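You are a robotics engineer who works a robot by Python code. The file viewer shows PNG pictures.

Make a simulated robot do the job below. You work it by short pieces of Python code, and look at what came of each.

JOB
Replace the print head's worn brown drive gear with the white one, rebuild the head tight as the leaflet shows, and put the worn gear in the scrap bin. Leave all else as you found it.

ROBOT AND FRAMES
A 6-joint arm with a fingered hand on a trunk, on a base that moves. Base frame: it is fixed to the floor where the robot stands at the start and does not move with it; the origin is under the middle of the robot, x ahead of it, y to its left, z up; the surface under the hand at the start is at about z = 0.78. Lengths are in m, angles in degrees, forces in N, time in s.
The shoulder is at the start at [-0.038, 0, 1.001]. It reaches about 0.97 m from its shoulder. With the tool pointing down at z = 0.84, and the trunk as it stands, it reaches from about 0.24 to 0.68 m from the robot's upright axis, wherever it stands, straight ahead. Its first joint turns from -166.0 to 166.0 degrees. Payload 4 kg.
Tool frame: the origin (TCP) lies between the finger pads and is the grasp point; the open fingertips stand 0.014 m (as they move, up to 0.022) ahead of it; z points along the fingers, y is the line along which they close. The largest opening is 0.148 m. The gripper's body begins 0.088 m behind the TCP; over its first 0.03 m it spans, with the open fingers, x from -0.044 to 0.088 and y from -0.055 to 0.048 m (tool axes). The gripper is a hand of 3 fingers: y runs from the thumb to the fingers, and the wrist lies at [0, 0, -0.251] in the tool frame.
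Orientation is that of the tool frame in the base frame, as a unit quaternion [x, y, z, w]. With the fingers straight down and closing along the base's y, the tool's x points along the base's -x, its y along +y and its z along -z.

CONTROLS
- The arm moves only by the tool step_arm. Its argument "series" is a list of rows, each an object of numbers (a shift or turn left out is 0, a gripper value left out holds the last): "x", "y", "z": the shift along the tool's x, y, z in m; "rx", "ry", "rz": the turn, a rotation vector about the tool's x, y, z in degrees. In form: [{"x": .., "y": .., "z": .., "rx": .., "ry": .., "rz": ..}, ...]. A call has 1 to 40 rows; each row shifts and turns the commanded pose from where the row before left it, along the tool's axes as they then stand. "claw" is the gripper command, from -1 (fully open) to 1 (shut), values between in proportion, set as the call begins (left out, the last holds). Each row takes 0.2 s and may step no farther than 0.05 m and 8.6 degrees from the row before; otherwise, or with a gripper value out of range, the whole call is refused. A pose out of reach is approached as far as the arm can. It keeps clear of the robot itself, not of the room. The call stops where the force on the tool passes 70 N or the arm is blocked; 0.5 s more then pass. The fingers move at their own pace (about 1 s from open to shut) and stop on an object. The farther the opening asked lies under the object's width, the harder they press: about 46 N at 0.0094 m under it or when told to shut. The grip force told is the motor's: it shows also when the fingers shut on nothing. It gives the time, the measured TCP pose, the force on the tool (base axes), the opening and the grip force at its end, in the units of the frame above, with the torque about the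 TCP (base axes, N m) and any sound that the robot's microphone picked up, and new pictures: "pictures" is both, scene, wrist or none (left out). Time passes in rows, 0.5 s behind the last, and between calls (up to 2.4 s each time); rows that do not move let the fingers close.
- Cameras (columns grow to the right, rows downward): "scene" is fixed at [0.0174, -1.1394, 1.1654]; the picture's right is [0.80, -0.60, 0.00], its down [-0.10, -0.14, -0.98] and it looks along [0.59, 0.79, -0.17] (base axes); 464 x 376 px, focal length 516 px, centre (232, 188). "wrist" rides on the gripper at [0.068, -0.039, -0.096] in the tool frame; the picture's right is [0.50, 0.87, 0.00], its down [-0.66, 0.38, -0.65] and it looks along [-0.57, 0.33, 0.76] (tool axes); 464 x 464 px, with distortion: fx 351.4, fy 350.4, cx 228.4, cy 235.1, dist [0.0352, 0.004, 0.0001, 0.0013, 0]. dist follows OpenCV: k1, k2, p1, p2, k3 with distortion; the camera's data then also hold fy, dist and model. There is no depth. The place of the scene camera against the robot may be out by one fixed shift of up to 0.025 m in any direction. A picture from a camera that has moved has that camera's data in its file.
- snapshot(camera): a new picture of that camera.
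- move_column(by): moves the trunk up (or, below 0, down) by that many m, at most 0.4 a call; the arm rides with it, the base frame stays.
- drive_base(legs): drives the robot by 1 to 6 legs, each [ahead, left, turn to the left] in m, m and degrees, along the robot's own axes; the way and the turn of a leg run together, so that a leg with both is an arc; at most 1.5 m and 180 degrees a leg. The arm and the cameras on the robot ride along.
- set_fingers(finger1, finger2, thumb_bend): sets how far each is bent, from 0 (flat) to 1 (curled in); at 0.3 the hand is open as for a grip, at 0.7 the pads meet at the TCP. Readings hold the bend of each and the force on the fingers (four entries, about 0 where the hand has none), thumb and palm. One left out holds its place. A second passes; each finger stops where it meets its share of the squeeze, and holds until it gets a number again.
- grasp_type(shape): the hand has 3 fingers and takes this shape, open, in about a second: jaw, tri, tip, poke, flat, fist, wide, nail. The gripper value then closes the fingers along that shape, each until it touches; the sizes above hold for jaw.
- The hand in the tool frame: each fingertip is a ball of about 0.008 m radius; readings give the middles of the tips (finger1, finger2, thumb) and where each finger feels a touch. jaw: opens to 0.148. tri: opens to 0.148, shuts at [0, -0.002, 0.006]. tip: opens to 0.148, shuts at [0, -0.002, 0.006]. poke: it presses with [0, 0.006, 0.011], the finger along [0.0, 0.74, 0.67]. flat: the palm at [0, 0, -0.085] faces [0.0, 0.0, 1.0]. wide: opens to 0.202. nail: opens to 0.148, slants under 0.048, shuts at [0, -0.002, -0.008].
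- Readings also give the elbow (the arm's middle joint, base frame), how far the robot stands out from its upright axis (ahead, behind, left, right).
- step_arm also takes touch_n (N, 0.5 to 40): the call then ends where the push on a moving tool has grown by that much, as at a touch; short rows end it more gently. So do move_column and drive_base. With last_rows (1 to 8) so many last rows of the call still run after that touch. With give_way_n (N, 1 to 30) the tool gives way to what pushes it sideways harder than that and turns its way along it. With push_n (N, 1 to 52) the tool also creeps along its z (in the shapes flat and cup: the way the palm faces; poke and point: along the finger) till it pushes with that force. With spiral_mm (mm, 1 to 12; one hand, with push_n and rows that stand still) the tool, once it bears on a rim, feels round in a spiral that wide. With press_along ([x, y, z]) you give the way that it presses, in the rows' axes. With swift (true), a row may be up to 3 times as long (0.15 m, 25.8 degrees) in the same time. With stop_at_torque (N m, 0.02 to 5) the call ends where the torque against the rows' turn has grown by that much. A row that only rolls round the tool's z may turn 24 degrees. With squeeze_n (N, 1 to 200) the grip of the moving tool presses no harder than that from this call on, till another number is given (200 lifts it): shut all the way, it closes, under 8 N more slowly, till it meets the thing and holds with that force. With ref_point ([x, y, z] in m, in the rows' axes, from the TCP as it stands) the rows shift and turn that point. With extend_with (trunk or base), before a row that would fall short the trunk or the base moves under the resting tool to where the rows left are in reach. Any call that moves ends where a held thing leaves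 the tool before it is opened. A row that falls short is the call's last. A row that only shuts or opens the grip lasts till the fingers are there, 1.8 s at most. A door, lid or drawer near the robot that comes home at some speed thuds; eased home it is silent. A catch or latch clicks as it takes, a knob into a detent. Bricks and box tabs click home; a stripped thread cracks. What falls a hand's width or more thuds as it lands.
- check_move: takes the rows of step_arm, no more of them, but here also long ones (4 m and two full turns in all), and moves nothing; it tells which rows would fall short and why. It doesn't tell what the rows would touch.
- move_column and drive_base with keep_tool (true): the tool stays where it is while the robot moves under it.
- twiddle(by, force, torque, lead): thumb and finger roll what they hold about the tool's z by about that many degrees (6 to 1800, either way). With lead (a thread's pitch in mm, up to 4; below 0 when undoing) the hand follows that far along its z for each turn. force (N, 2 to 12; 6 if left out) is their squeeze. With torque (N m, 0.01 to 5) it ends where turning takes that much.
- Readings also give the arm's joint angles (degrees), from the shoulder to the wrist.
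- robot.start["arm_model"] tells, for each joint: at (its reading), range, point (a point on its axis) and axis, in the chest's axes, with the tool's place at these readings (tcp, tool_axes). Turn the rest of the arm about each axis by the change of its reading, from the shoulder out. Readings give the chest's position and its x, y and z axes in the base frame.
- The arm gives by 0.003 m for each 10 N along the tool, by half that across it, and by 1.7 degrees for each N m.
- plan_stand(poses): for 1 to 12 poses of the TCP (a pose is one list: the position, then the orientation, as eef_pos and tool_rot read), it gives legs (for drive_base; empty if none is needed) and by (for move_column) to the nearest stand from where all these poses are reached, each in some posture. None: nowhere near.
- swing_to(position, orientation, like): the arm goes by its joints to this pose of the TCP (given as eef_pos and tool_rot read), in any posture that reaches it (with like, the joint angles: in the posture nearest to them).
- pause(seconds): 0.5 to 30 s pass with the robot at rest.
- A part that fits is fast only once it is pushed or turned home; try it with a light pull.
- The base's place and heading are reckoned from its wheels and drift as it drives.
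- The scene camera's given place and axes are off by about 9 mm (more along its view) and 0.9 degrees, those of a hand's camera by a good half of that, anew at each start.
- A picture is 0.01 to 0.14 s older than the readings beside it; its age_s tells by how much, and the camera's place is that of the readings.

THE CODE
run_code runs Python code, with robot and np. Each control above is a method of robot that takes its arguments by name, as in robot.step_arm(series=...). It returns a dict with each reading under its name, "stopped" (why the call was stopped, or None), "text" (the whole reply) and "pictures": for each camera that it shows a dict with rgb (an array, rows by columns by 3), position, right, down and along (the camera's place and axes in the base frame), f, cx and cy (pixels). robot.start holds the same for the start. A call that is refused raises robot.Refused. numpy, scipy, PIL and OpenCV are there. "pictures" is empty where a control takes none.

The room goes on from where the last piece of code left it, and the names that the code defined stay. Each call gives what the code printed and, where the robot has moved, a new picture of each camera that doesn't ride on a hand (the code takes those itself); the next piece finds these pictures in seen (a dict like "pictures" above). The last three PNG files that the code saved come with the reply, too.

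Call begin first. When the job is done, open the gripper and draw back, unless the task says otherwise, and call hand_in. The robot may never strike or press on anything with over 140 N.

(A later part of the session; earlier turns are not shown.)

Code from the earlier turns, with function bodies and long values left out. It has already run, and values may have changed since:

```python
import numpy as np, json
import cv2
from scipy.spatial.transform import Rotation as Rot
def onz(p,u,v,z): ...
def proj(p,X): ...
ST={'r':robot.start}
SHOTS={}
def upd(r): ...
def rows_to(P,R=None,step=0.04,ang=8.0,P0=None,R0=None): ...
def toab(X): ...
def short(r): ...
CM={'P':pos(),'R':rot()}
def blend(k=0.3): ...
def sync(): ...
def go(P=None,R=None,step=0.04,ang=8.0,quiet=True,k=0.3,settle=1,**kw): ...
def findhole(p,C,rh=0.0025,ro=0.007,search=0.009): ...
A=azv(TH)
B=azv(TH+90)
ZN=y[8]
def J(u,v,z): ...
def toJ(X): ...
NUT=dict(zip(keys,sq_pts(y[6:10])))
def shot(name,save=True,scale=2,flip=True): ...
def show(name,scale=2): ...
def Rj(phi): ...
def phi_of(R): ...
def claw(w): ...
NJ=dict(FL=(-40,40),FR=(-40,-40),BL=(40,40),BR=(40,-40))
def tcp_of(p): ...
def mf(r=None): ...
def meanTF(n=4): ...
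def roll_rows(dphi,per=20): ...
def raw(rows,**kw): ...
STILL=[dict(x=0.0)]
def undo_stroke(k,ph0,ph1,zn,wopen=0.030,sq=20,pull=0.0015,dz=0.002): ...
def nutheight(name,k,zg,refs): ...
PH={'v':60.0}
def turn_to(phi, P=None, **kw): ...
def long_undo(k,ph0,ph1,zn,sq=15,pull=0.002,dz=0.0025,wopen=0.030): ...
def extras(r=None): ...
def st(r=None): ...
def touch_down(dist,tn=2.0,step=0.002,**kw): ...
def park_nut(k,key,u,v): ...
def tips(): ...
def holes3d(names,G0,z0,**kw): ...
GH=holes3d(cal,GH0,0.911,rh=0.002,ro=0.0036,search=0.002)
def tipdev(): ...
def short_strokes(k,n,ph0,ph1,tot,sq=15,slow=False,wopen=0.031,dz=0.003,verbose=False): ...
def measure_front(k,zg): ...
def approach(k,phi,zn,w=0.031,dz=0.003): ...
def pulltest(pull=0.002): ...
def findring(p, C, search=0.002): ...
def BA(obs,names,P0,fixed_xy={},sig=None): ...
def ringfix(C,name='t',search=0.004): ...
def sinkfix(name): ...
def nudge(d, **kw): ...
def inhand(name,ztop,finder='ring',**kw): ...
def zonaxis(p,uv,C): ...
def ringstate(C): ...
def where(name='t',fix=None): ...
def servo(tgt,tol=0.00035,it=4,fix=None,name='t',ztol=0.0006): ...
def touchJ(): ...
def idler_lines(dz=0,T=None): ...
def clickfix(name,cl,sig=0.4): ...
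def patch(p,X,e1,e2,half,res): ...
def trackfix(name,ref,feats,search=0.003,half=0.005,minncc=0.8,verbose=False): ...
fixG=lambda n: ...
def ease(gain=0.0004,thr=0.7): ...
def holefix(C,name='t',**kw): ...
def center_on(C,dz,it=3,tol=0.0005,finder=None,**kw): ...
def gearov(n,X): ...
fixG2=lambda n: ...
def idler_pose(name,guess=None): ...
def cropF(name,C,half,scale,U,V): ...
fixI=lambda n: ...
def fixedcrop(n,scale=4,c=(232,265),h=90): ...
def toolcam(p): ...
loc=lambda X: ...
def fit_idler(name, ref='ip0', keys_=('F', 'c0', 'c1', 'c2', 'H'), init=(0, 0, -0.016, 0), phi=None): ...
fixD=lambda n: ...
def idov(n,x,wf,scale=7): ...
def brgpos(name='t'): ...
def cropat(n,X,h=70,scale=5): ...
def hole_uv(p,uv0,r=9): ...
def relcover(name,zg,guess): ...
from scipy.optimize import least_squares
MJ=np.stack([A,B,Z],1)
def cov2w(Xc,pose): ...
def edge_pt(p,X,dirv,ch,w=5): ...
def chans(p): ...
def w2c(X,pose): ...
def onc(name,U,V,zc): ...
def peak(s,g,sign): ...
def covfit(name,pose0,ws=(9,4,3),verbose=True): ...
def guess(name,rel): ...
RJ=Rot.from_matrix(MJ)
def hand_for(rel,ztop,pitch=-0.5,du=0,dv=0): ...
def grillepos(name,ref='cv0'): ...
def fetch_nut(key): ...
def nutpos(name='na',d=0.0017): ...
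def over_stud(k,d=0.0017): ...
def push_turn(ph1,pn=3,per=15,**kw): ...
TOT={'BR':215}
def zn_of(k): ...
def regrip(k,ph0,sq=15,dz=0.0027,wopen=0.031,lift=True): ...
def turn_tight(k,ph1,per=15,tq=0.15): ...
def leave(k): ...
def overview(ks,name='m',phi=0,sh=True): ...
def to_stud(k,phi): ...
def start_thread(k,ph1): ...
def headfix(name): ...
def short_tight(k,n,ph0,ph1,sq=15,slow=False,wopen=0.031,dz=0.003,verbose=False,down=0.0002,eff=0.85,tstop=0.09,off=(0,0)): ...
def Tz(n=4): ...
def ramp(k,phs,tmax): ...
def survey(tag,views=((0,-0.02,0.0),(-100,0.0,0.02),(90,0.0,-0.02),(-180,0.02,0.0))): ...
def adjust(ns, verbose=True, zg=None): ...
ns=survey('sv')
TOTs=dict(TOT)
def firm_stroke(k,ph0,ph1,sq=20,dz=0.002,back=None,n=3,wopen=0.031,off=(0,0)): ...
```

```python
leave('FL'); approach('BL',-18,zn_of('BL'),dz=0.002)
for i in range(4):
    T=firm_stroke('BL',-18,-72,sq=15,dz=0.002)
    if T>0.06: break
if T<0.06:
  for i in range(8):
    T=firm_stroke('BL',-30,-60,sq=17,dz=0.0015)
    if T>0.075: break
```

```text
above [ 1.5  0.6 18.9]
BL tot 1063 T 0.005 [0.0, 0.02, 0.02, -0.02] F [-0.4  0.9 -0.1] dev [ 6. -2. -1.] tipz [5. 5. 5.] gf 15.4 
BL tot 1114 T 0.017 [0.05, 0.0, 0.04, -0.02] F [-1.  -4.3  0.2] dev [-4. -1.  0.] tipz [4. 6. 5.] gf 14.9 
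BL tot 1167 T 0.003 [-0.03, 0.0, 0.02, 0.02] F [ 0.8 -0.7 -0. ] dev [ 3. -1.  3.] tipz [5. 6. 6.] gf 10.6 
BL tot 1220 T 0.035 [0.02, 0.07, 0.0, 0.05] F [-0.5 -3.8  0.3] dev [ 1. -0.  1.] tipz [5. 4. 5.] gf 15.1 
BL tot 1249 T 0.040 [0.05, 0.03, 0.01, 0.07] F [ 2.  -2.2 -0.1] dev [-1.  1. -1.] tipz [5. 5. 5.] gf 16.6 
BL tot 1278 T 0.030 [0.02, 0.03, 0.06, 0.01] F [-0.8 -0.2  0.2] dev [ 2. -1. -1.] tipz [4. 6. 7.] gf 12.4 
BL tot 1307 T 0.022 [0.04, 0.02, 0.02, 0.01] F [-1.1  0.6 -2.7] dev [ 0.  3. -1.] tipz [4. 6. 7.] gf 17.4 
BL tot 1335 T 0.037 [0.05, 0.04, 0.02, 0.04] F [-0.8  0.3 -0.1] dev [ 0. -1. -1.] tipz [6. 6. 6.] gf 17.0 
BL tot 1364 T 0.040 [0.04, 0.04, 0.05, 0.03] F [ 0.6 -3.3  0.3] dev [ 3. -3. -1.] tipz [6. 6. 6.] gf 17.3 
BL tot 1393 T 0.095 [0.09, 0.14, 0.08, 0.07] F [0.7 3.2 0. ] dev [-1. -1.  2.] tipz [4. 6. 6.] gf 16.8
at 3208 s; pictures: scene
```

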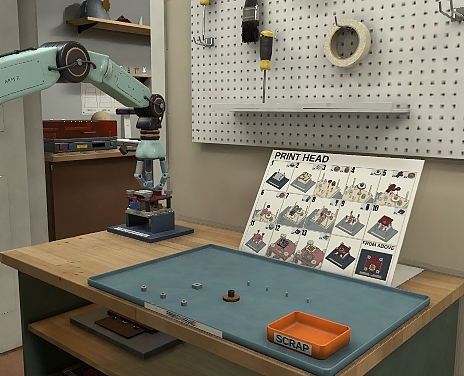

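```python
leave('BL'); approach('FR',21,zn_of('FR'))
short_tight('FR',6,21,4)
for i in range(16):
    T=firm_stroke('FR',21,4,sq=17,dz=0.0025)
    if T>0.075: break
leave('FR'); ns=survey('sv'); x,d=adjust(ns); print(TOT)
```

```text
above [ 0.5  0.  19.3]
Tz [0.04, 0.09, -0.03, 0.01, 0.03, 0.02] Fmax 2.5
FR tot 1237
FR tot 1253 T 0.017 [0.05, 0.03, 0.01, -0.02] F [-0.8 -2.8 -0. ] dev [-0.  5.  0.] tipz [6. 5. 5.] gf 16.8 
FR tot 1269 T 0.033 [0.04, 0.0, 0.04, 0.05] F [0.3 0.3 0.1] dev [ 1.  1. -1.] tipz [6. 5. 6.] gf 12.2 
FR tot 1282 T 0.025 [0.01, 0.02, 0.04, 0.03] F [-0.5 -0.   0.2] dev [-2. -4. -3.] tipz [6. 5. 6.] gf 11.3 
FR tot 1298 T 0.018 [-0.01, 0.04, 0.02, 0.02] F [-1.4  0.   0.3] dev [2. 3. 0.] tipz [5. 5. 6.] gf 16.9 
FR tot 1313 T 0.015 [0.03, 0.01, 0.02, 0.0] F [-0.  -0.1 -0.1] dev [-0. -2. -0.] tipz [6. 5. 6.] gf 12.0 
FR tot 1327 T 0.037 [0.02, 0.02, 0.08, 0.03] F [-1.  -3.9 -0.5] dev [-4.  1. -2.] tipz [5. 5. 6.] gf 16.9 
FR tot 1343 T 0.055 [0.07, 0.06, 0.03, 0.06] F [ 1.5 -1.5 -0.2] dev [ 0. -1. -1.] tipz [6. 5. 5.] gf 16.8 
FR tot 1357 T 0.045 [0.03, 0.02, 0.09, 0.04] F [-3.4 -2.4 -0. ] dev [-2. -1. -2.] tipz [4. 5. 5.] gf 16.8 
FR tot 1373 T 0.075 [0.09, 0.03, 0.07, 0.11] F [-2.8  0.1 -0.3] dev [11.  9. -1.] tipz [5. 6. 5.] gf 16.7 
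FR tot 1387 T 0.095 [0.08, 0.1, 0.08, 0.12] F [-0.4 -2.1  0.5] dev [-5.  2. -2.] tipz [4. 5. 5.] gf 17.0 
32 obs; res 0.06 nut tops over ZN {'FL': 0.39, 'FR': 0.27, 'BL': 0.37, 'BR': 0.3} rel. to grille [ 0.11 -0.01  0.09  0.02] grille shift [0.62 0.6  0.28] rot [ 0.1   0.16 -0.1 ]
{'BR': 1390, 'BL': np.float64(1393.0), 'FR': np.float64(1387.3666666666666), 'FL': np.float64(1310.7000000000003)}
at 3314 s; pictures: scene
```

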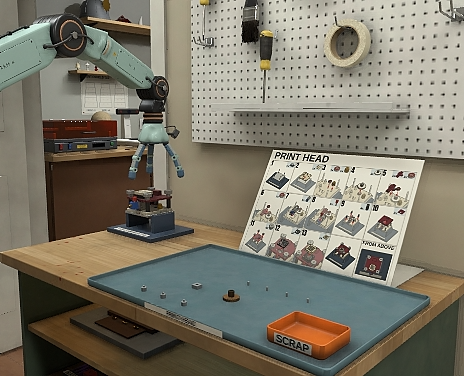

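```python
approach('BR',55,ZN,dz=0.0015)
for i in range(8):
    T=firm_stroke('BR',55,30,sq=20,dz=0.0012,n=4)
    if T>0.19: break
shot('t')
```

```text
above [ 0.9  1.1 19.2]
BR tot 1414 T 0.156 [0.18, 0.13, 0.14, 0.17, 0.16] F [-1.  -3.6  0.2] dev [-5.  9.  0.] tipz [5. 6. 5.] gf 20.3 
BR tot 1438 T 0.192 [0.14, 0.21, 0.23, 0.18, 0.2] F [ 4.6 -1.6  0. ] dev [ 2. -1. -0.] tipz [5. 5. 5.] gf 20.6
at 3333 s; pictures: scene, t.png
```

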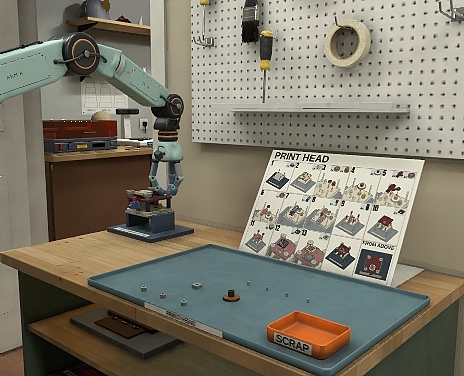

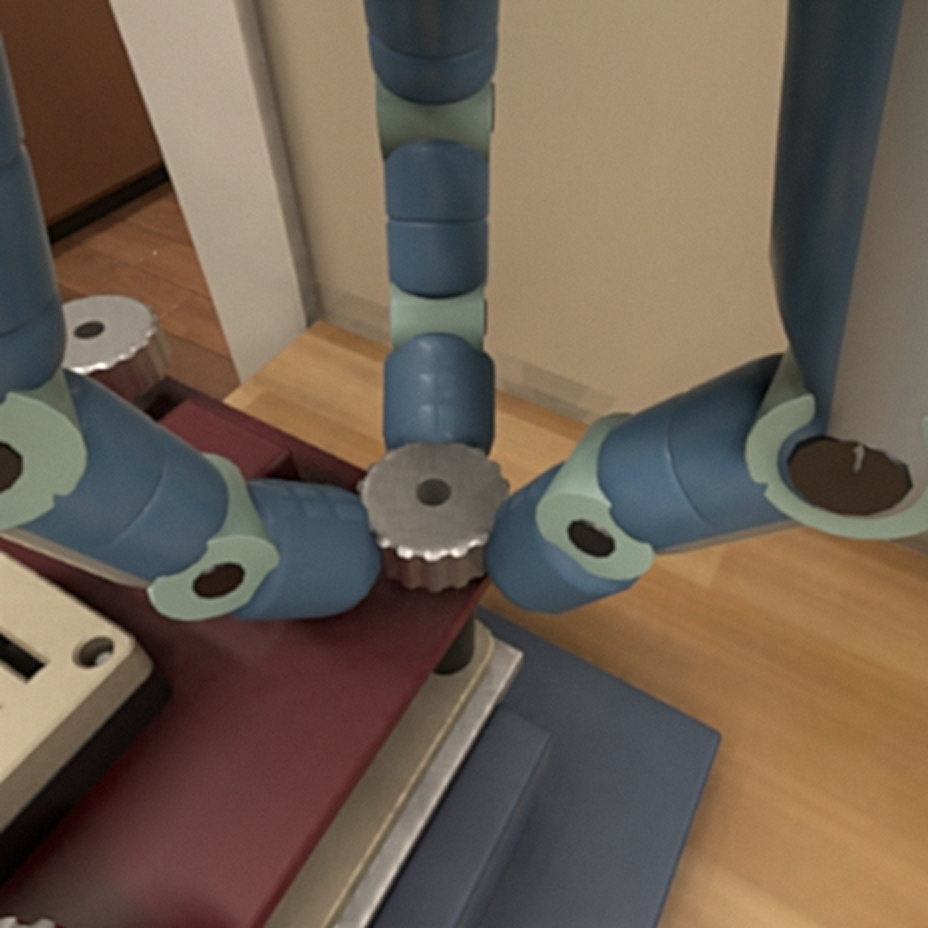

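```python
T=firm_stroke('BR',55,33,sq=22,dz=0.001,n=5)
TQ={'BR':T}
leave('BR'); TOT['FL']=1385; approach('FL',-4,ZN,dz=0.0025)
for i in range(10):
    T=firm_stroke('FL',-4,-22,sq=20,dz=0.002,n=4,back=-19)
    if T>0.2: break
TQ['FL']=T
```

```text
BR tot 1458 T 0.192 [0.17, 0.18, 0.21, 0.18, 0.22, 0.19] F [ 4.   2.6 -0.1] dev [-0. -2. -1.] tipz [6. 4. 5.] gf 22.0 
above [ 0.3  0.4 19.4]
FL tot 1402 T 0.062 [0.03, 0.06, 0.09, 0.04, 0.09] F [ 1.1 -1.8 -0.1] dev [ 4. -1.  0.] tipz [5. 5. 5.] gf 20.0 
FL tot 1419 T 0.032 [0.08, 0.08, 0.03, -0.03, 0.0] F [-2.  -2.5  0.2] dev [-3.  8.  1.] tipz [5. 4. 6.] gf 20.1 
FL tot 1436 T 0.084 [0.1, 0.12, 0.06, 0.07, 0.07] F [-1.8  2.4  0.7] dev [0. 3. 1.] tipz [5. 6. 5.] gf 20.5 
FL tot 1451 T 0.118 [0.12, 0.12, 0.12, 0.11, 0.12] F [ 2.  -1.9  0.1] dev [-3. -2. -1.] tipz [5. 5. 6.] gf 20.1 
FL tot 1468 T 0.104 [0.09, 0.09, 0.12, 0.1, 0.12] F [-1.7 -0.5 -0.2] dev [0. 3. 0.] tipz [6. 5. 5.] gf 19.6 
FL tot 1485 T 0.118 [0.1, 0.11, 0.13, 0.13, 0.12] F [-0.6  3.7 -0.2] dev [5. 0. 1.] tipz [3. 5. 5.] gf 19.4 
FL tot 1502 T 0.148 [0.16, 0.16, 0.13, 0.15, 0.14] F [ 2.5 -2.   0.2] dev [ 3. -2. -1.] tipz [5. 4. 5.] gf 20.2 
FL tot 1519 T 0.100 [0.14, 0.16, 0.12, 0.07, 0.01] F [ 3.1 -2.4 -0.4] dev [12.  4.  0.] tipz [4. 5. 6.] gf 19.9 
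FL tot 1536 T 0.162 [0.14, 0.18, 0.19, 0.16, 0.14] F [-2.6 -1.4  0.6] dev [-2.  4.  2.] tipz [5. 5. 6.] gf 19.9 
FL tot 1553 T 0.160 [0.24, 0.19, 0.14, 0.12, 0.11] F [-3.1 -1.6 -0.5] dev [-3. 10.  1.] tipz [6. 5. 6.] gf 20.2
at 3424 s; pictures: scene
```

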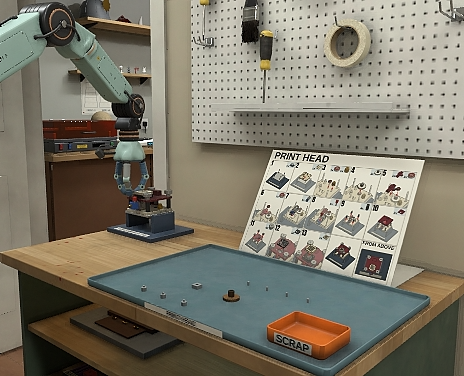

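```python
KP={}
def kphase(k,name='kn'):
    p=shot(name,save=False); C=NUT[k].copy(); uv,s_=findhole(p,C,search=0.004); T,R=tcp_of(p)
    X=onz(p,uv[0],uv[1],C[2]); g=cv2.cvtColor(p['rgb'],cv2.COLOR_RGB2GRAY).astype(np.float32)
    a0=PH['v']+180; th=np.radians(np.arange(a0-45,a0+45,0.5)); prof=0
    for r_ in (0.0114,0.0118,0.0122):
        P_=X+r_*(np.outer(np.cos(th),A)+np.outer(np.sin(th),B)); q=proj(p,P_).astype(np.float32)
        prof=prof+cv2.remap(g,q[None,:,0],q[None,:,1],cv2.INTER_CUBIC)[0]
    prof=(prof-prof.mean())*np.hanning(len(prof)); z=(prof*np.exp(-1j*20*th)).sum()/np.hanning(len(prof)).sum()
    return (-np.degrees(np.angle(z))/20)%18, abs(z), toab(T-X)
def firm2(k,ph0,ph1,sq=20,dz=0.002,back=None,n=1,wopen=0.031,per=5,tq=0.34):
    c=np.array(NJ[k])/1000
    def reopen():
        r=raw(STILL*2,claw=claw(wopen))
        r=raw(rows_to(J(c[0],c[1],ZN+dz),Rj(ph0),0.01,8.5,CM['P'],CM['R'])+STILL); blend(0.15); PH['v']=ph0
        if r['stopped'] or short(r) or 'heard' in r: raise RuntimeError('stop')
        if max(r['finger forces'])>1.0 or np.abs(tipdev()).max()>9: raise RuntimeError(f"open fingers not free {r['finger forces']} {r.get('touch')}")
    if ST['r']['opening']<0.028 or abs(PH['v']-ph0)>0.5: reopen()
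    a0,m0,e=kphase(k)
    if np.abs(e[:2]).max()>0.0007: nudge([-e[0]*0.7,-e[1]*0.7,0])
    r=raw(STILL*4+roll_rows(ph1-ph0,per),claw=1,squeeze_n=sq)
    if r['stopped'] or short(r) or 'heard' in r: raise RuntimeError('stop')
    Ts=[r['wrist_torque'][2]]
    for _ in range(n): r=upd(robot.pause(seconds=0.5)); Ts.append(r['wrist_torque'][2])
    d=tipdev(); Fm=mf(r); T=float(np.mean(Ts)); tz=np.array(r['fingertips'])[:,2]*1000; gf=r['grasp_force']; PH['v']=ph1
    if np.abs(d).max()>28 or np.linalg.norm(Fm)>10 or 'heard' in r: st(); raise RuntimeError('check')
    if back is not None: raw(roll_rows(back-ph1,8)); PH['v']=back
    reopen(); a1,m1,_=kphase(k); turn=(a0-a1+2)%18-2
    print(f"{k} turned {turn:.1f} (amp {m0:.0f},{m1:.0f}) T {T:.3f} {Ts} F {Fm.round(1)} dev {d} tipz {tz.round(0)} gf {gf} e {(e*1000).round(1)}")
    return T,turn
for i in range(4):
    T,t_=firm2('FL',-4,-22,sq=22,dz=0.0015,back=-19,n=2)
    if T>0.23: break
show('kn')
```

```text
FL turned 8.9 (amp 55,55) T 0.163 [0.14, 0.17, 0.18] F [-2.6  2.8  0. ] dev [-4. -4. -0.] tipz [5. 5. 6.] gf 22.4 e [0.2 0.4 1.8]
FL turned 1.1 (amp 56,49) T 0.130 [0.09, 0.14, 0.16] F [-1.1  1.7 -1.4] dev [ 1. -1.  0.] tipz [5. 5. 6.] gf 21.7 e [0.3 0.3 1.3]
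FL turned 0.3 (amp 50,58) T 0.097 [0.04, 0.1, 0.15] F [-1.9  2.9  0. ] dev [-5. -6.  0.] tipz [5. 5. 6.] gf 21.8 e [-0.3  0.9  1.6]
FL turned 0.3 (amp 61,58) T 0.070 [0.04, 0.06, 0.11] F [1.1 2.4 0.2] dev [-4. -5.  0.] tipz [5. 5. 5.] gf 22.3 e [0.6 0.4 1.1]
at 3462 s; pictures: scene, kn.png
```

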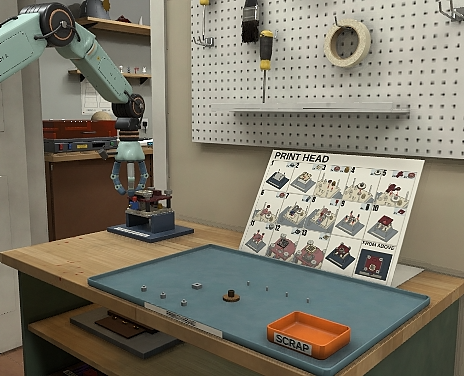

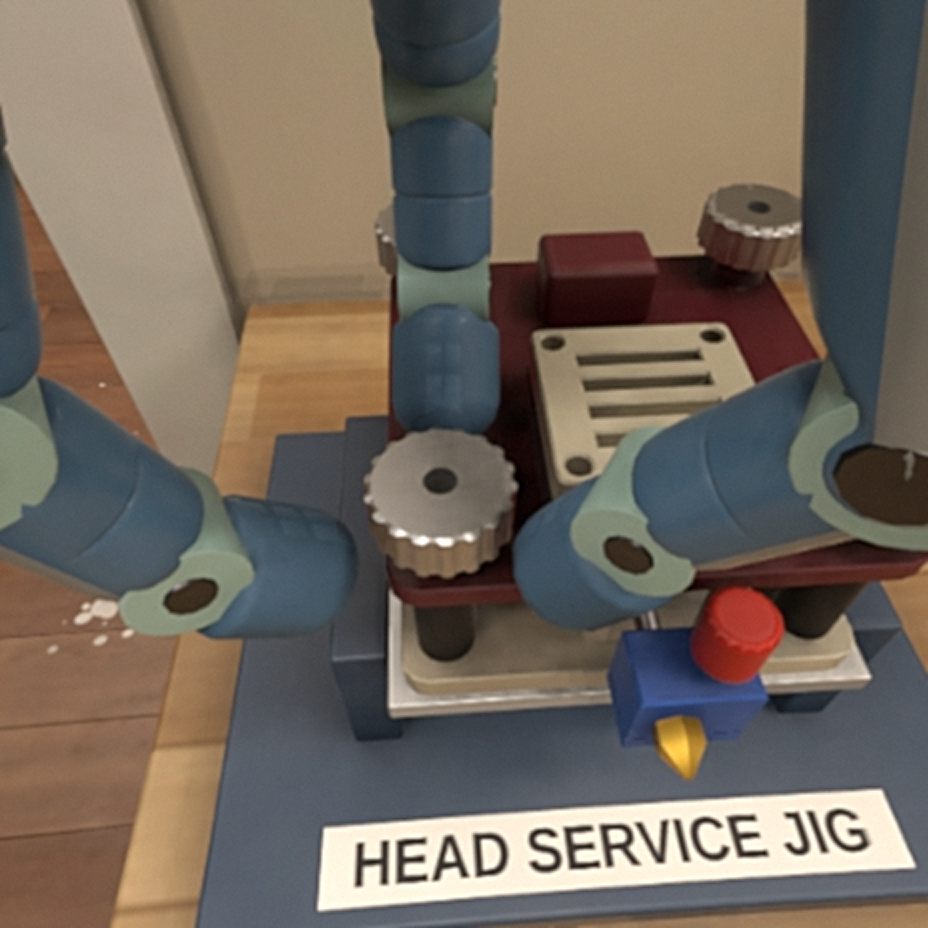

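```python
def probe(k,ph0,phs,sq=22,dz=0.0015,back=None,tmax=0.26,wopen=0.031,nst=10):
    c=np.array(NJ[k])/1000
    def reopen():
        r=raw(STILL*2,claw=claw(wopen))
        r=raw(rows_to(J(c[0],c[1],ZN+dz),Rj(ph0),0.01,8.5,CM['P'],CM['R'])+STILL); blend(0.15); PH['v']=ph0
        if r['stopped'] or short(r) or 'heard' in r: raise RuntimeError('stop')
        if max(r['finger forces'])>1.0 or np.abs(tipdev()).max()>9: raise RuntimeError(f"open fingers not free {r['finger forces']} {r.get('touch')}")
    if ST['r']['opening']<0.028 or abs(PH['v']-ph0)>0.5: reopen()
    a0,m0,e=kphase(k)
    if np.abs(e[:2]).max()>0.0007: nudge([-e[0]*0.7,-e[1]*0.7,0])
    r=raw(STILL*nst,claw=1,squeeze_n=sq); print('closed gf',r['grasp_force'],r['finger forces'],'T',r['wrist_torque'][2],mf(r).round(1),tipdev())
    Tmax=0
    for ph in phs:
        r=raw(roll_rows(ph-PH['v'],5)); PH['v']=ph; Ts=[r['wrist_torque'][2]]; r=upd(robot.pause(seconds=0.5)); Ts.append(r['wrist_torque'][2])
        tc=[None if t is None else (round(np.hypot(t[0],t[1])*1000),round(t[2]*1000)) for t in r.get('touch',[])]
        print(' phi',ph,'T',Ts,'F',mf(r).round(1),'dev',tipdev(),'gf',r['grasp_force'],r['finger forces'][:2]+r['finger forces'][4:5],tc,extras(r) or '')
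        Tmax=max(Tmax,np.mean(Ts))
        if np.mean(Ts)>tmax or np.linalg.norm(mf(r))>9 or 'heard' in r or np.abs(tipdev()).max()>25: break
    if back is not None and back>PH['v']: raw(roll_rows(back-PH['v'],8)); PH['v']=back; print(' back T',ST['r']['wrist_torque'][2])
    reopen(); a1,m1,_=kphase(k); turn=(a0-a1+2)%18-2; print(k,'turned',round(turn,1),'mod 18; Tmax',round(Tmax,3)); return Tmax,turn
probe('FL',-4,[-9,-14,-19,-24,-27],back=-20)
```

```text
closed gf 15.4 [14.2, 13.0, 0.0, 0.1, 13.9, 0.0] T 0.01 [ 0.7 -0.1  0.1] [-2.  3.  2.]
 phi -9 T [0.02, 0.08] F [ 1.4 -0.7  0.3] dev [-2.  1.  2.] gf 21.6 [19.8, 16.6, 21.5] [(13, 7), (11, 5), (13, 4)] 
 phi -14 T [0.06, 0.09] F [ 2.  -2.6 -0.4] dev [-5. -2.  2.] gf 22.2 [19.2, 17.8, 22.3] [(13, 6), (11, 5), (13, 5)] 
 phi -19 T [0.02, 0.08] F [-1.8  2.5 -0.2] dev [-5. -3.  2.] gf 22.4 [17.6, 20.8, 20.8] [(10, 5), (13, 5), (12, 5)] 
 phi -24 T [0.19, 0.21] F [-0.2  4.3  0.2] dev [-6. -3.  2.] gf 22.1 [17.1, 22.1, 20.3] [(10, 5), (13, 5), (13, 4)] 
 phi -27 T [0.22, 0.19] F [-0.4  4.3  0. ] dev [ 2. -0.  2.] gf 22.0 [16.6, 23.7, 22.1] [(10, 4), (12, 6), (12, 6)] 
 back T 0.08
FL turned 4.2 mod 18; Tmax 0.205
at 3475 s; pictures: scene
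```

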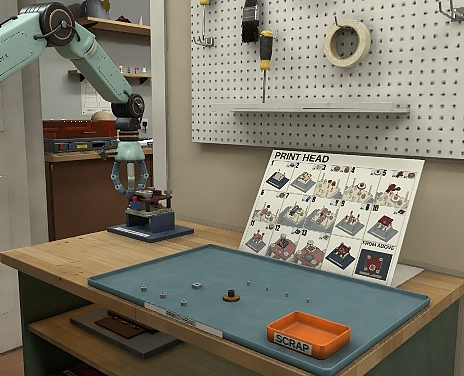

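```python
for i in range(2):
    T,t_=probe('FL',-4,[-12,-19,-24,-28],back=-20,nst=12)
    if T>0.235: break
TQ['FL']=T
leave('FL'); approach('BL',-22,ZN,dz=0.0012)
for i in range(5):
    T,t_=probe('BL',-22,[-32,-42,-52,-62,-70],dz=0.001,nst=12,tmax=0.235)
    if T>0.22: break
TQ['BL']=T
```

```text
closed gf 21.8 [16.5, 14.2, 0.1, 0.0, 15.3, 0.0] T -0.07 [0.3 0.2 0.3] [-0.  1. -1.]
 phi -12 T [0.08, 0.06] F [ 2.7 -1.6  0.2] dev [ 0. -7. -1.] gf 21.8 [20.1, 16.3, 20.5] [(13, 6), (10, 5), (13, 5)] 
 phi -19 T [0.16, 0.19] F [ 3.3 -3.1 -0. ] dev [-7. -7. -1.] gf 22.0 [20.9, 16.7, 23.5] [(13, 6), (10, 5), (14, 5)] 
 phi -24 T [0.25, 0.21] F [ 4.  -3.   0.2] dev [ 3.  2. -1.] gf 21.6 [19.2, 18.4, 22.6] [(12, 6), (9, 5), (15, 5)] 
 phi -28 T [0.24, 0.22] F [ 3.4 -3.4  0.2] dev [ 4.  2. -1.] gf 21.8 [20.8, 17.7, 24.0] [(12, 5), (9, 5), (14, 5)] 
 back T 0.09
FL turned 9.4 mod 18; Tmax 0.23
closed gf 18.6 [14.3, 15.9, 0.0, 0.0, 16.7, 0.0] T 0.04 [-0.9  0.1  0.2] [-4.  4. -1.]
 phi -12 T [0.09, 0.08] F [-0.6 -3.6 -0.1] dev [-4.  7. -2.] gf 22.1 [21.3, 18.9, 20.1] [(12, 5), (13, 5), (11, 5)] 
 phi -19 T [0.13, 0.15] F [-1.1 -4.2 -0. ] dev [-8. -6. -0.] gf 22.4 [22.0, 19.5, 19.9] [(13, 5), (12, 4), (11, 5)] 
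 phi -24 T [0.19, 0.21] F [-1.7 -4.3  0.2] dev [-8. -4. -0.] gf 21.7 [23.4, 21.4, 20.6] [(13, 5), (12, 5), (12, 4)] 
 phi -28 T [0.29, 0.29] F [-4.1 -3.9 -0.4] dev [-6.  1.  0.] gf 22.2 [23.4, 22.5, 20.9] [(12, 5), (14, 5), (10, 6)] 
 back T 0.2
FL turned 6.8 mod 18; Tmax 0.29
above [ 0.9 -0.  20. ]
closed gf 21.6 [19.2, 19.7, 0.1, 0.0, 22.0, 0.1] T -0.03 [-0.9  0.2  0. ] [ 4. -1.  0.]
 phi -32 T [0.06, 0.02] F [-0.4  0.7  0.3] dev [-5. -2.  0.] gf 21.9 [17.9, 21.0, 20.5] [(11, 5), (12, 6), (14, 5)] 
 phi -42 T [0.08, 0.08] F [ 1.6  1.5 -0.2] dev [-2. -2.  0.] gf 22.4 [18.2, 23.1, 20.5] [(12, 5), (12, 5), (13, 5)] 
 phi -52 T [0.09, 0.12] F [1.9 1.8 0.2] dev [-2. -0.  0.] gf 22.3 [17.9, 23.2, 20.4] [(12, 5), (11, 5), (14, 4)] 
 phi -62 T [0.14, 0.11] F [ 2.1  1.9 -0.1] dev [-2. -2.  0.] gf 21.7 [17.9, 23.5, 20.7] [(12, 5), (12, 5), (13, 5)] 
 phi -70 T [0.12, 0.15] F [ 1.9  1.9 -0.4] dev [-2.  2.  0.] gf 21.9 [17.8, 23.7, 21.6] [(11, 5), (12, 6), (14, 5)] 
BL turned 1.7 mod 18; Tmax 0.135
closed gf 22.3 [19.2, 18.6, 0.1, 0.1, 20.0, 0.1] T 0.03 [ 0.7 -1.4  0.1] [ 2.  1. -2.]
 phi -32 T [0.02, 0.06] F [-0.6  0.  -0.1] dev [-4. -9. -2.] gf 18.4 [12.6, 14.8, 13.8] [(11, 5), (13, 6), (13, 5)] 
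 phi -42 T [0.15, 0.15] F [ 0.2  1.9 -1.1] dev [ 7. -2. -2.] gf 22.2 [17.0, 23.1, 19.3] [(11, 5), (13, 6), (13, 4)] 
 phi -52 T [0.17, 0.17] F [-0.3  3.8  0.1] dev [ 7. -1. -2.] gf 21.5 [17.2, 22.1, 20.6] [(10, 6), (12, 6), (13, 5)] 
 phi -62 T [0.18, 0.17] F [2.3 1.8 0.3] dev [ 7. -3. -2.] gf 22.0 [17.0, 23.2, 20.8] [(10, 5), (12, 6), (13, 5)] 
 phi -70 T [0.19, 0.2] F [2.1 1.7 0. ] dev [ 7. -2.  1.] gf 21.8 [16.4, 22.8, 21.6] [(10, 5), (12, 6), (13, 5)] 
BL turned 11.3 mod 18; Tmax 0.195
closed gf 15.1 [13.3, 14.7, 0.0, 0.1, 13.8, 0.0] T -0.07 [ 0.2  0.3 -0. ] [ 0. -2.  0.]
 phi -32 T [0.04, 0.04] F [ 2.3 -0.6 -0.3] dev [ -4. -11.  -2.] gf 21.6 [17.9, 22.1, 18.5] [(11, 5), (11, 6), (13, 5)] 
 phi -42 T [0.21, 0.19] F [0.3 1.5 0. ] dev [ 1. -6. -2.] gf 21.7 [18.1, 25.8, 21.1] [(11, 4), (12, 6), (13, 5)] 
 phi -52 T [0.18, 0.21] F [ 2.1  2.1 -0.4] dev [ 5. -6. -2.] gf 22.5 [17.1, 26.2, 21.1] [(11, 5), (12, 6), (13, 5)] 
 phi -62 T [0.25, 0.23] F [2.  1.9 0.1] dev [ 5. -6. -2.] gf 21.9 [17.1, 26.3, 21.9] [(10, 5), (12, 6), (14, 5)] 
BL turned 4.9 mod 18; Tmax 0.24
at 3547 s; pictures: scene
```

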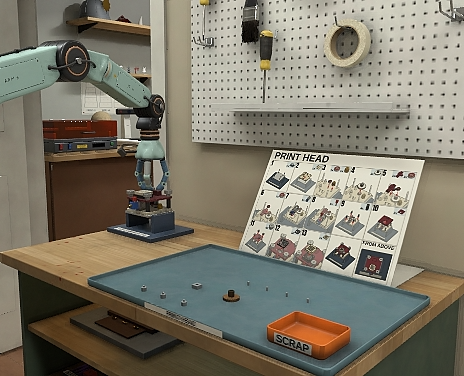

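```python
for i in range(2):
    T,t_=probe('BL',-22,[-32,-42,-48,-54,-60,-66,-72],dz=0.001,nst=12,tmax=0.28)
    if T>0.275: break
TQ['BL']=T
```

```text
closed gf 22.4 [19.3, 18.5, 0.1, 0.0, 21.7, 0.0] T 0.0 [-1.9 -0.4  0.1] [-4.  6.  1.]
 phi -32 T [0.11, 0.05] F [-1.2 -1.7  0.5] dev [-10.  -4.   1.] gf 21.6 [22.6, 18.6, 20.4] [(14, 5), (12, 5), (12, 6)] 
 phi -42 T [0.22, 0.27] F [-3.8 -2.6  0.1] dev [-14.  -3.   1.] gf 22.1 [23.3, 19.0, 22.2] [(13, 6), (12, 6), (12, 6)] 
 phi -48 T [0.28, 0.25] F [-3.2 -2.1 -0.2] dev [-3.  1. -1.] gf 22.0 [23.2, 21.8, 20.6] [(12, 5), (13, 5), (11, 6)] 
 phi -54 T [0.27, 0.28] F [-5.5 -1.2 -0. ] dev [-5.  6. -1.] gf 21.7 [23.4, 21.4, 20.4] [(12, 6), (12, 5), (11, 6)] 
 phi -60 T [0.3, 0.3] F [-3.5  0.5  0.3] dev [-0.  2.  1.] gf 22.1 [24.9, 22.1, 18.7] [(13, 6), (12, 5), (11, 5)] 
BL turned 1.7 mod 18; Tmax 0.3
at 3560 s; pictures: scene
```

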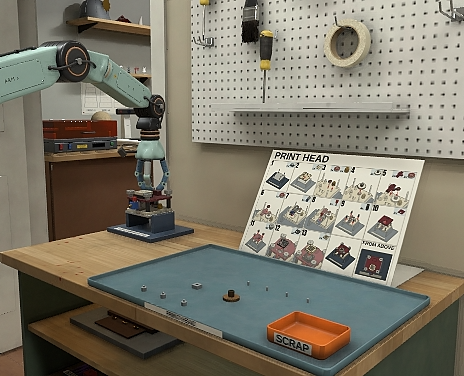

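```python
leave('BL'); approach('FR',21,ZN,dz=0.002)
for i in range(14):
    T,t_=probe('FR',21,[13,6,1,-2],back=4,nst=10,tmax=0.25)
    if T>0.235: break
TQ['FR']=T
```

```text
above [ 0.4  0.5 20.2]
closed gf 21.9 [18.9, 19.1, 0.1, 0.0, 20.6, 0.0] T 0.01 [-1.6  0.1  0.2] [-0. -3. -2.]
 phi 13 T [0.08, 0.05] F [-2.3  1.7 -0.2] dev [ 2. -3. -2.] gf 21.8 [19.3, 20.4, 19.8] [(12, 6), (13, 4), (12, 4)] 
 phi 6 T [0.11, 0.09] F [-2.7  2.2  0.4] dev [ 2. -3. -2.] gf 22.2 [18.6, 21.0, 20.8] [(12, 5), (14, 5), (13, 5)] 
 phi 1 T [0.09, 0.08] F [-2.6  2.4 -0.1] dev [ 2. -3. -2.] gf 22.2 [18.0, 21.6, 20.9] [(11, 5), (13, 5), (12, 5)] 
 phi -2 T [0.07, 0.12] F [-2.9  2.3 -0.5] dev [ 2. -3. -2.] gf 21.8 [18.0, 21.7, 21.1] [(10, 5), (14, 5), (12, 5)] 
 back T 0.08
FR turned -1.3 mod 18; Tmax 0.1
closed gf 15.1 [13.5, 12.8, 0.0, 0.1, 13.3, 0.0] T -0.01 [0.7 0.1 0. ] [5. 2. 2.]
 phi 13 T [0.08, 0.1] F [ 4.7 -0.7 -0.2] dev [-1. -4.  2.] gf 21.9 [20.0, 18.1, 21.0] [(14, 5), (11, 5), (12, 6)] 
 phi 6 T [0.11, 0.13] F [ 2.2 -1.7 -0.1] dev [-1. -4.  2.] gf 21.5 [19.9, 17.1, 22.2] [(13, 6), (10, 5), (12, 5)] 
 phi 1 T [0.16, 0.14] F [ 2.6 -1.4  0.1] dev [ 3. -1.  2.] gf 21.8 [20.3, 17.7, 22.1] [(13, 5), (10, 5), (12, 6)] 
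 phi -2 T [0.13, 0.15] F [ 2.  -1.8  0.4] dev [ 0. -1.  2.] gf 21.5 [22.2, 16.6, 24.1] [(14, 4), (9, 5), (13, 5)] 
 back T 0.08
FR turned 11.4 mod 18; Tmax 0.15
closed gf 22.0 [17.1, 17.9, 0.1, 0.1, 19.4, 0.0] T 0.02 [-0.6 -0.2  0.1] [ 2. -2. -1.]
 phi 13 T [0.11, 0.12] F [-1.8 -0.1 -0.2] dev [-2. -1. -1.] gf 22.1 [18.4, 19.8, 19.2] [(13, 5), (12, 5), (14, 5)] 
 phi 6 T [0.16, 0.08] F [-2.5 -3.3  0.4] dev [ 4. 16. -1.] gf 22.2 [21.6, 19.9, 17.2] [(14, 5), (11, 5), (11, 4)] 
 phi 1 T [0.09, 0.08] F [-1.2 -5.2 -0.1] dev [-1.  6. -1.] gf 22.6 [23.0, 21.3, 16.8] [(14, 5), (11, 5), (11, 5)] 
 phi -2 T [0.04, 0.07] F [-0.7 -7.5 -0.3] dev [-3.  5. -1.] gf 22.0 [23.3, 21.1, 16.8] [(15, 5), (10, 5), (11, 5)] 
 back T -0.03
FR turned 9.7 mod 18; Tmax 0.12
closed gf 21.4 [19.8, 17.0, 0.0, 0.0, 19.6, 0.0] T 0.06 [ 0.2  0.  -0. ] [ 1. -1. -0.]
 phi 13 T [0.06, 0.12] F [ 1.6 -2.6 -0.1] dev [-2. -6. -1.] gf 21.3 [19.8, 18.9, 22.7] [(14, 4), (11, 5), (13, 5)] 
 phi 6 T [0.13, 0.16] F [-0.3 -0.2  0.2] dev [-5. -6. -1.] gf 21.9 [18.9, 21.8, 21.5] [(11, 5), (12, 5), (13, 4)] 
 phi 1 T [0.16, 0.16] F [-2.7  2.2 -0.4] dev [ 3. -1. -1.] gf 22.5 [18.3, 22.6, 21.3] [(11, 5), (12, 5), (12, 4)] 
 phi -2 T [0.15, 0.12] F [-2.8  2.6 -0.4] dev [ 3.  0. -1.] gf 22.7 [18.2, 22.8, 21.3] [(12, 5), (12, 5), (14, 5)] 
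 back T 0.12
FR turned 11.4 mod 18; Tmax 0.16
closed gf 15.4 [13.3, 12.3, 0.1, 0.1, 12.8, 0.1] T -0.03 [0.3 0.  0. ] [ 1. -1. -0.]
 phi 13 T [0.05, 0.04] F [ 3.8 -0.9 -0.4] dev [-0. -9. -0.] gf 22.2 [19.2, 17.2, 20.7] [(14, 5), (11, 4), (12, 5)] 
 phi 6 T [0.17, 0.15] F [ 4.4 -0.8  0.3] dev [-4. -9. -0.] gf 21.5 [20.1, 17.8, 22.7] [(14, 5), (11, 5), (12, 5)] 
 phi 1 T [0.19, 0.16] F [ 4.  -1.7  0.1] dev [ 3.  4. -0.] gf 21.5 [19.0, 18.6, 22.3] [(14, 5), (11, 5), (13, 5)] 
 phi -2 T [0.19, 0.18] F [ 2.7 -1.2  0. ] dev [-2.  4. -0.] gf 21.7 [19.9, 16.6, 23.3] [(13, 5), (9, 5), (14, 4)] 
 back T 0.09
FR turned 8.6 mod 18; Tmax 0.185
closed gf 15.4 [14.0, 14.5, 0.0, 0.1, 16.4, 0.1] T 0.01 [-1.1 -0.3  0.2] [2. 5. 0.]
 phi 13 T [0.09, 0.11] F [-0.8 -1.8 -0.2] dev [-8.  2.  0.] gf 21.7 [21.4, 17.9, 20.8] [(12, 6), (11, 5), (12, 7)] 
 phi 6 T [0.2, 0.17] F [ 0.5 -3.7 -0.3] dev [-5. -1. -1.] gf 21.8 [23.3, 20.2, 20.9] [(13, 7), (11, 5), (12, 7)] 
 phi 1 T [0.21, 0.21] F [-1.  -4.5 -0.4] dev [-1.  2. -1.] gf 21.5 [24.1, 21.3, 21.5] [(13, 6), (12, 5), (12, 6)] 
 phi -2 T [0.2, 0.27] F [-0.7 -4.4 -0.1] dev [11.  2. -1.] gf 22.1 [28.0, 19.3, 21.1] [(14, 6), (12, 5), (12, 6)] 
 back T 0.1
FR turned 9.5 mod 18; Tmax 0.235
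at 3637 s; pictures: scene
```

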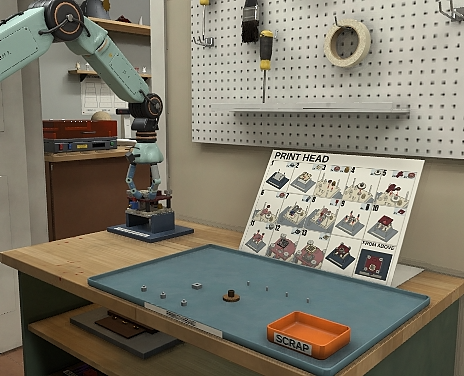

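```python
for i in range(5):
    T,t_=probe('FR',21,[13,6,1,-2],back=4,nst=10,tmax=0.27)
    if T>0.25: break
TQ['FR']=T
leave('FR'); approach('BR',68,ZN,dz=0.0012)
for i in range(3):
    T,t_=probe('BR',68,[58,48,41,34,27,20],dz=0.001,nst=12,tmax=0.26)
    if T>0.25: break
TQ['BR']=T; print(TQ)
```

```text
closed gf 15.2 [14.0, 12.1, 0.1, 0.2, 12.7, 0.1] T 0.0 [-0.3  0.9  0.2] [-1.  1. -1.]
 phi 13 T [0.03, 0.03] F [-2.7  0.8  0.2] dev [ 1. -8. -1.] gf 22.5 [18.8, 18.7, 18.1] [(12, 4), (11, 5), (12, 4)] 
 phi 6 T [0.17, 0.21] F [-2.8  1.9 -0.3] dev [-5. -8. -1.] gf 22.1 [19.1, 19.8, 18.1] [(11, 5), (13, 5), (13, 4)] 
 phi 1 T [0.22, 0.19] F [-2.9  2.3 -0.6] dev [ 1. -8. -1.] gf 22.5 [19.0, 21.6, 19.2] [(11, 5), (12, 6), (12, 4)] 
 phi -2 T [0.26, 0.24] F [-2.6  2.6  0. ] dev [ 3.  2. -1.] gf 21.8 [18.4, 22.3, 19.5] [(11, 6), (13, 4), (14, 4)] 
 back T 0.15
Traceback (most recent call last):
  File "code169", line 3, in <module>
    T,t_=probe('FR',21,[13,6,1,-2],back=4,nst=10,tmax=0.27)
         ~~~~~^^^^^^^^^^^^^^^^^^^^^^^^^^^^^^^^^^^^^^^^^^^^^
  File "code165", line 21, in probe
    reopen(); a1,m1,_=kphase(k); turn=(a0-a1+2)%18-2; print(k,'turned',round(turn,1),'mod 18; Tmax',round(Tmax,3)); return Tmax,turn
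    ~~~~~~^^
  File "code165", line 8, in reopen
    if max(r['finger forces'])>1.0 or np.abs(tipdev()).max()>9: raise RuntimeError(f"open fingers not free {r['finger forces']} {r.get('touch')}")
                                                                ^^^^^^^^^^^^^^^^^^^^^^^^^^^^^^^^^^^^^^^^^^^^^^^^^^^^^^^^^^^^^^^^^^^^^^^^^^^^^^^^^^
RuntimeError: open fingers not free [0.4, 0.0, 0.0, 0.0, 0.6, 0.1] [[0.0105, 0.0072, 0.0045], None, [0.0009, -0.0132, 0.0044]]
at 3651 s; pictures: scene
```

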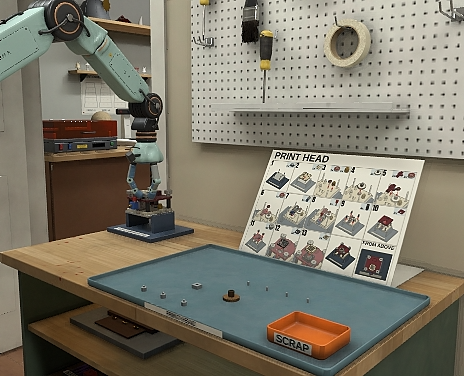

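```python
st(); tips()
raw(roll_rows(-6,3)+STILL*3,claw=claw(0.034)); PH['v']=15; st(); tips(); print(ST['r'].get('touch')); shot('t')
```

```text
t 3650.5 J [-40.2 -38.4 913.1] F [-0.9  0.6  0.1] T [-0.01, 0.02, 0.0] open 0.0276 gf 0.1 ff [0.4, 0.0, 0.0, 0.0, 0.6, 0.1] j7 -75.8 
tips r [20.2 20.9 20.3] ang [ 42. 153. -90.] z [5.  6.6 5.4] ff [0.4, 0.0, 0.0, 0.0, 0.6, 0.1] bend [0.64, 0.63, 0.62]
t 3651.9 J [-40.2 -38.3 913. ] F [ 0.2 -0.1  0.2] T [-0.02, -0.01, 0.0] open 0.0339 gf 0.1 ff [0.0, 0.1, 0.0, 0.0, 0.0, 0.0] j7 -69.6 
tips r [23.6 25.3 24.2] ang [ 33. 152. -90.] z [4.8 5.7 4.6] ff [0.0, 0.1, 0.0, 0.0, 0.0, 0.0] bend [0.62, 0.61, 0.61]
None
at 3652 s; pictures: scene, t.png
```

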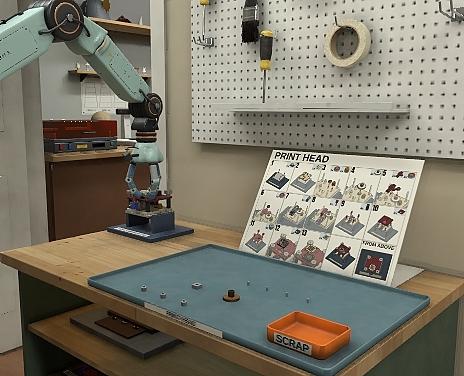

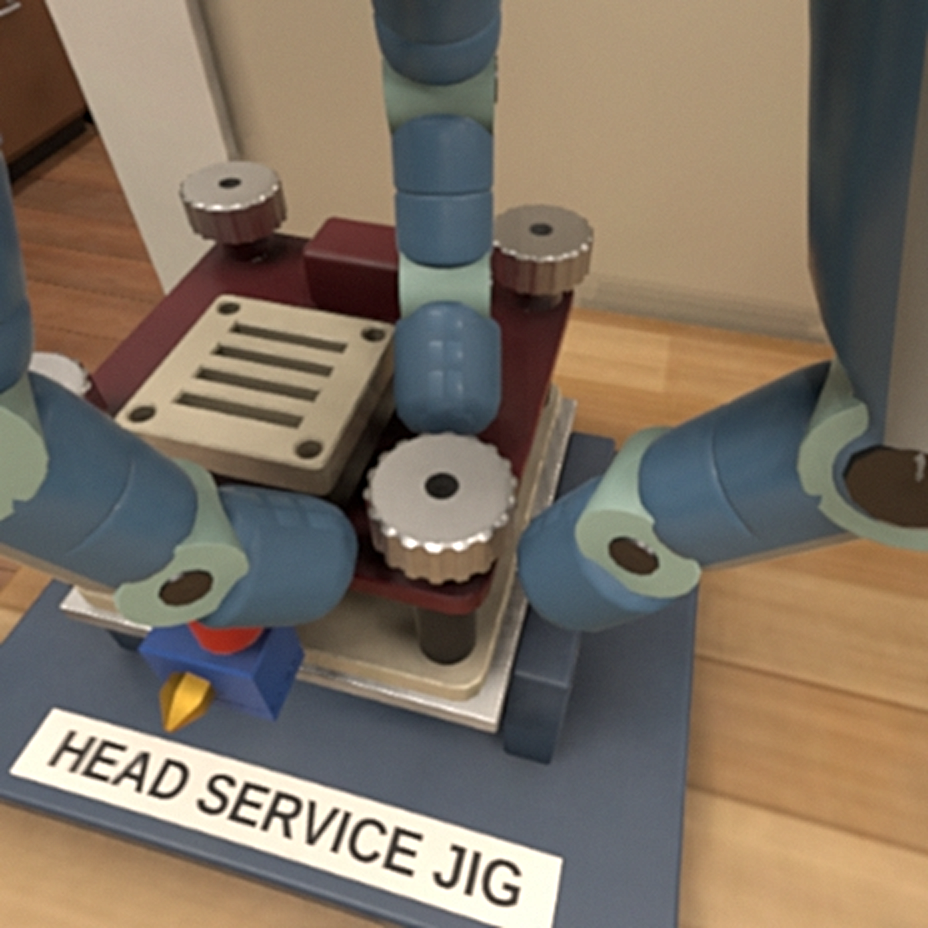

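```python
for i in range(3):
    T,t_=probe('FR',20,[12,6,1,-2],back=5,nst=12,tmax=0.27,wopen=0.0325)
    if T>0.245: break
TQ['FR']=T
go(J(-0.04,-0.04,0.945),step=0.012,k=0.1); approach('BR',68,ZN,dz=0.0012,w=0.032)
for i in range(3):
    T,t_=probe('BR',68,[58,48,41,34,27,20],dz=0.001,nst=12,tmax=0.26,wopen=0.033)
    if T>0.25: break
TQ['BR']=T; print(TQ)
```

```text
closed gf 15.3 [13.6, 13.6, 0.0, 0.0, 14.9, 0.0] T 0.01 [ 0.9 -0.2  0.3] [ 0. -1.  0.]
 phi 12 T [0.08, 0.1] F [ 4.  -0.1  0.3] dev [-4. -4.  1.] gf 22.0 [19.2, 18.4, 22.2] [(13, 5), (11, 5), (13, 5)] 
 phi 6 T [0.12, 0.07] F [ 0.8  0.5 -0.2] dev [-4. -8.  0.] gf 21.9 [17.5, 22.3, 21.7] [(12, 6), (13, 6), (13, 6)] 
 phi 1 T [0.17, 0.19] F [-2.1  2.5  0.1] dev [-1. -5.  0.] gf 22.1 [17.3, 23.9, 22.7] [(10, 3), (12, 6), (13, 5)] 
 phi -2 T [0.25, 0.25] F [-0.6  3.7  0.2] dev [-0. -5.  0.] gf 22.1 [15.9, 25.0, 22.5] [(11, 5), (12, 6), (13, 6)] 
 back T 0.16
FR turned 4.1 mod 18; Tmax 0.25
above [ 1.8  0.  20.2]
closed gf 21.9 [19.2, 18.8, 0.1, 0.0, 20.6, 0.0] T 0.06 [1.5 0.7 0.2] [ 0.  1. -1.]
 phi 58 T [0.05, 0.07] F [-1.9 -0.  -0.3] dev [-5. -9.  0.] gf 22.3 [18.2, 19.9, 20.3] [(13, 5), (13, 6), (14, 5)] 
 phi 48 T [0.17, 0.19] F [-2.6 -0.5  0.1] dev [-6. -9.  0.] gf 21.7 [18.1, 23.3, 21.7] [(12, 4), (13, 5), (12, 5)] 
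 phi 41 T [0.18, 0.19] F [-4.8  0.5 -0.1] dev [-0. -2.  0.] gf 22.2 [17.8, 23.8, 22.0] [(12, 4), (13, 6), (13, 4)] 
 phi 34 T [0.23, 0.21] F [-3.6  1.7  0.4] dev [4. 2. 1.] gf 22.1 [16.1, 24.0, 22.2] [(11, 4), (12, 6), (13, 5)] 
 phi 27 T [0.17, 0.23] F [-3.1  1.9  0.2] dev [3. 2. 1.] gf 21.8 [16.2, 23.3, 22.6] [(11, 3), (13, 6), (14, 5)] 
 phi 20 T [0.25, 0.25] F [-3.1  2.8  0. ] dev [-4.  1.  1.] gf 22.1 [16.6, 22.8, 22.5] [(10, 4), (12, 6), (13, 5)] 
BR turned 11.0 mod 18; Tmax 0.25
closed gf 21.7 [18.3, 18.7, 0.1, 0.0, 19.8, 0.0] T 0.07 [0.6 0.7 0.2] [ 1. -2.  2.]
 phi 58 T [0.03, 0.08] F [-1.1  0.7 -0. ] dev [-7. -7.  2.] gf 22.2 [17.7, 19.2, 19.4] [(12, 5), (11, 5), (13, 5)] 
 phi 48 T [0.25, 0.29] F [-0.5  1.5 -0.6] dev [ -8. -13.   2.] gf 22.0 [18.2, 24.2, 21.1] [(11, 4), (12, 5), (13, 5)] 
BR turned 2.8 mod 18; Tmax 0.27
{'BR': np.float64(0.27), 'FL': np.float64(0.29), 'BL': np.float64(0.3), 'FR': np.float64(0.25)}
at 3698 s; pictures: scene
```

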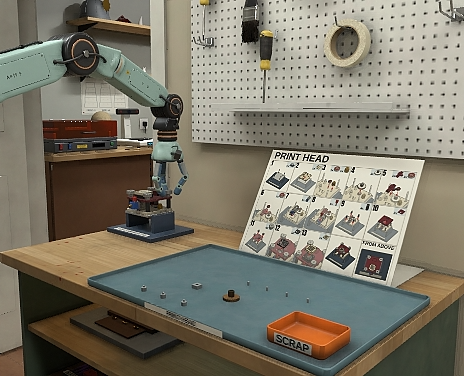

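```python
go(J(0.04,-0.04,0.945),step=0.012,k=0.1); TOT.update({k:1440 for k in TOT})
ns=survey('sv',views=((0,-0.02,0.0),(-60,-0.01,0.02),(-120,0.01,0.02),(-180,0.02,0.0),(90,0.0,-0.02),(45,-0.015,-0.015))); x,d=adjust(ns)
show('sv0',2)
```

```text
48 obs; res 0.06 nut tops over ZN {'FL': 0.17, 'FR': 0.22, 'BL': 0.19, 'BR': 0.22} rel. to grille [-0.02  0.03 -0.    0.03] grille shift [0.6  0.6  0.19] rot [-0.06  0.15 -0.04]
at 3713 s; pictures: scene, sv0.png
```

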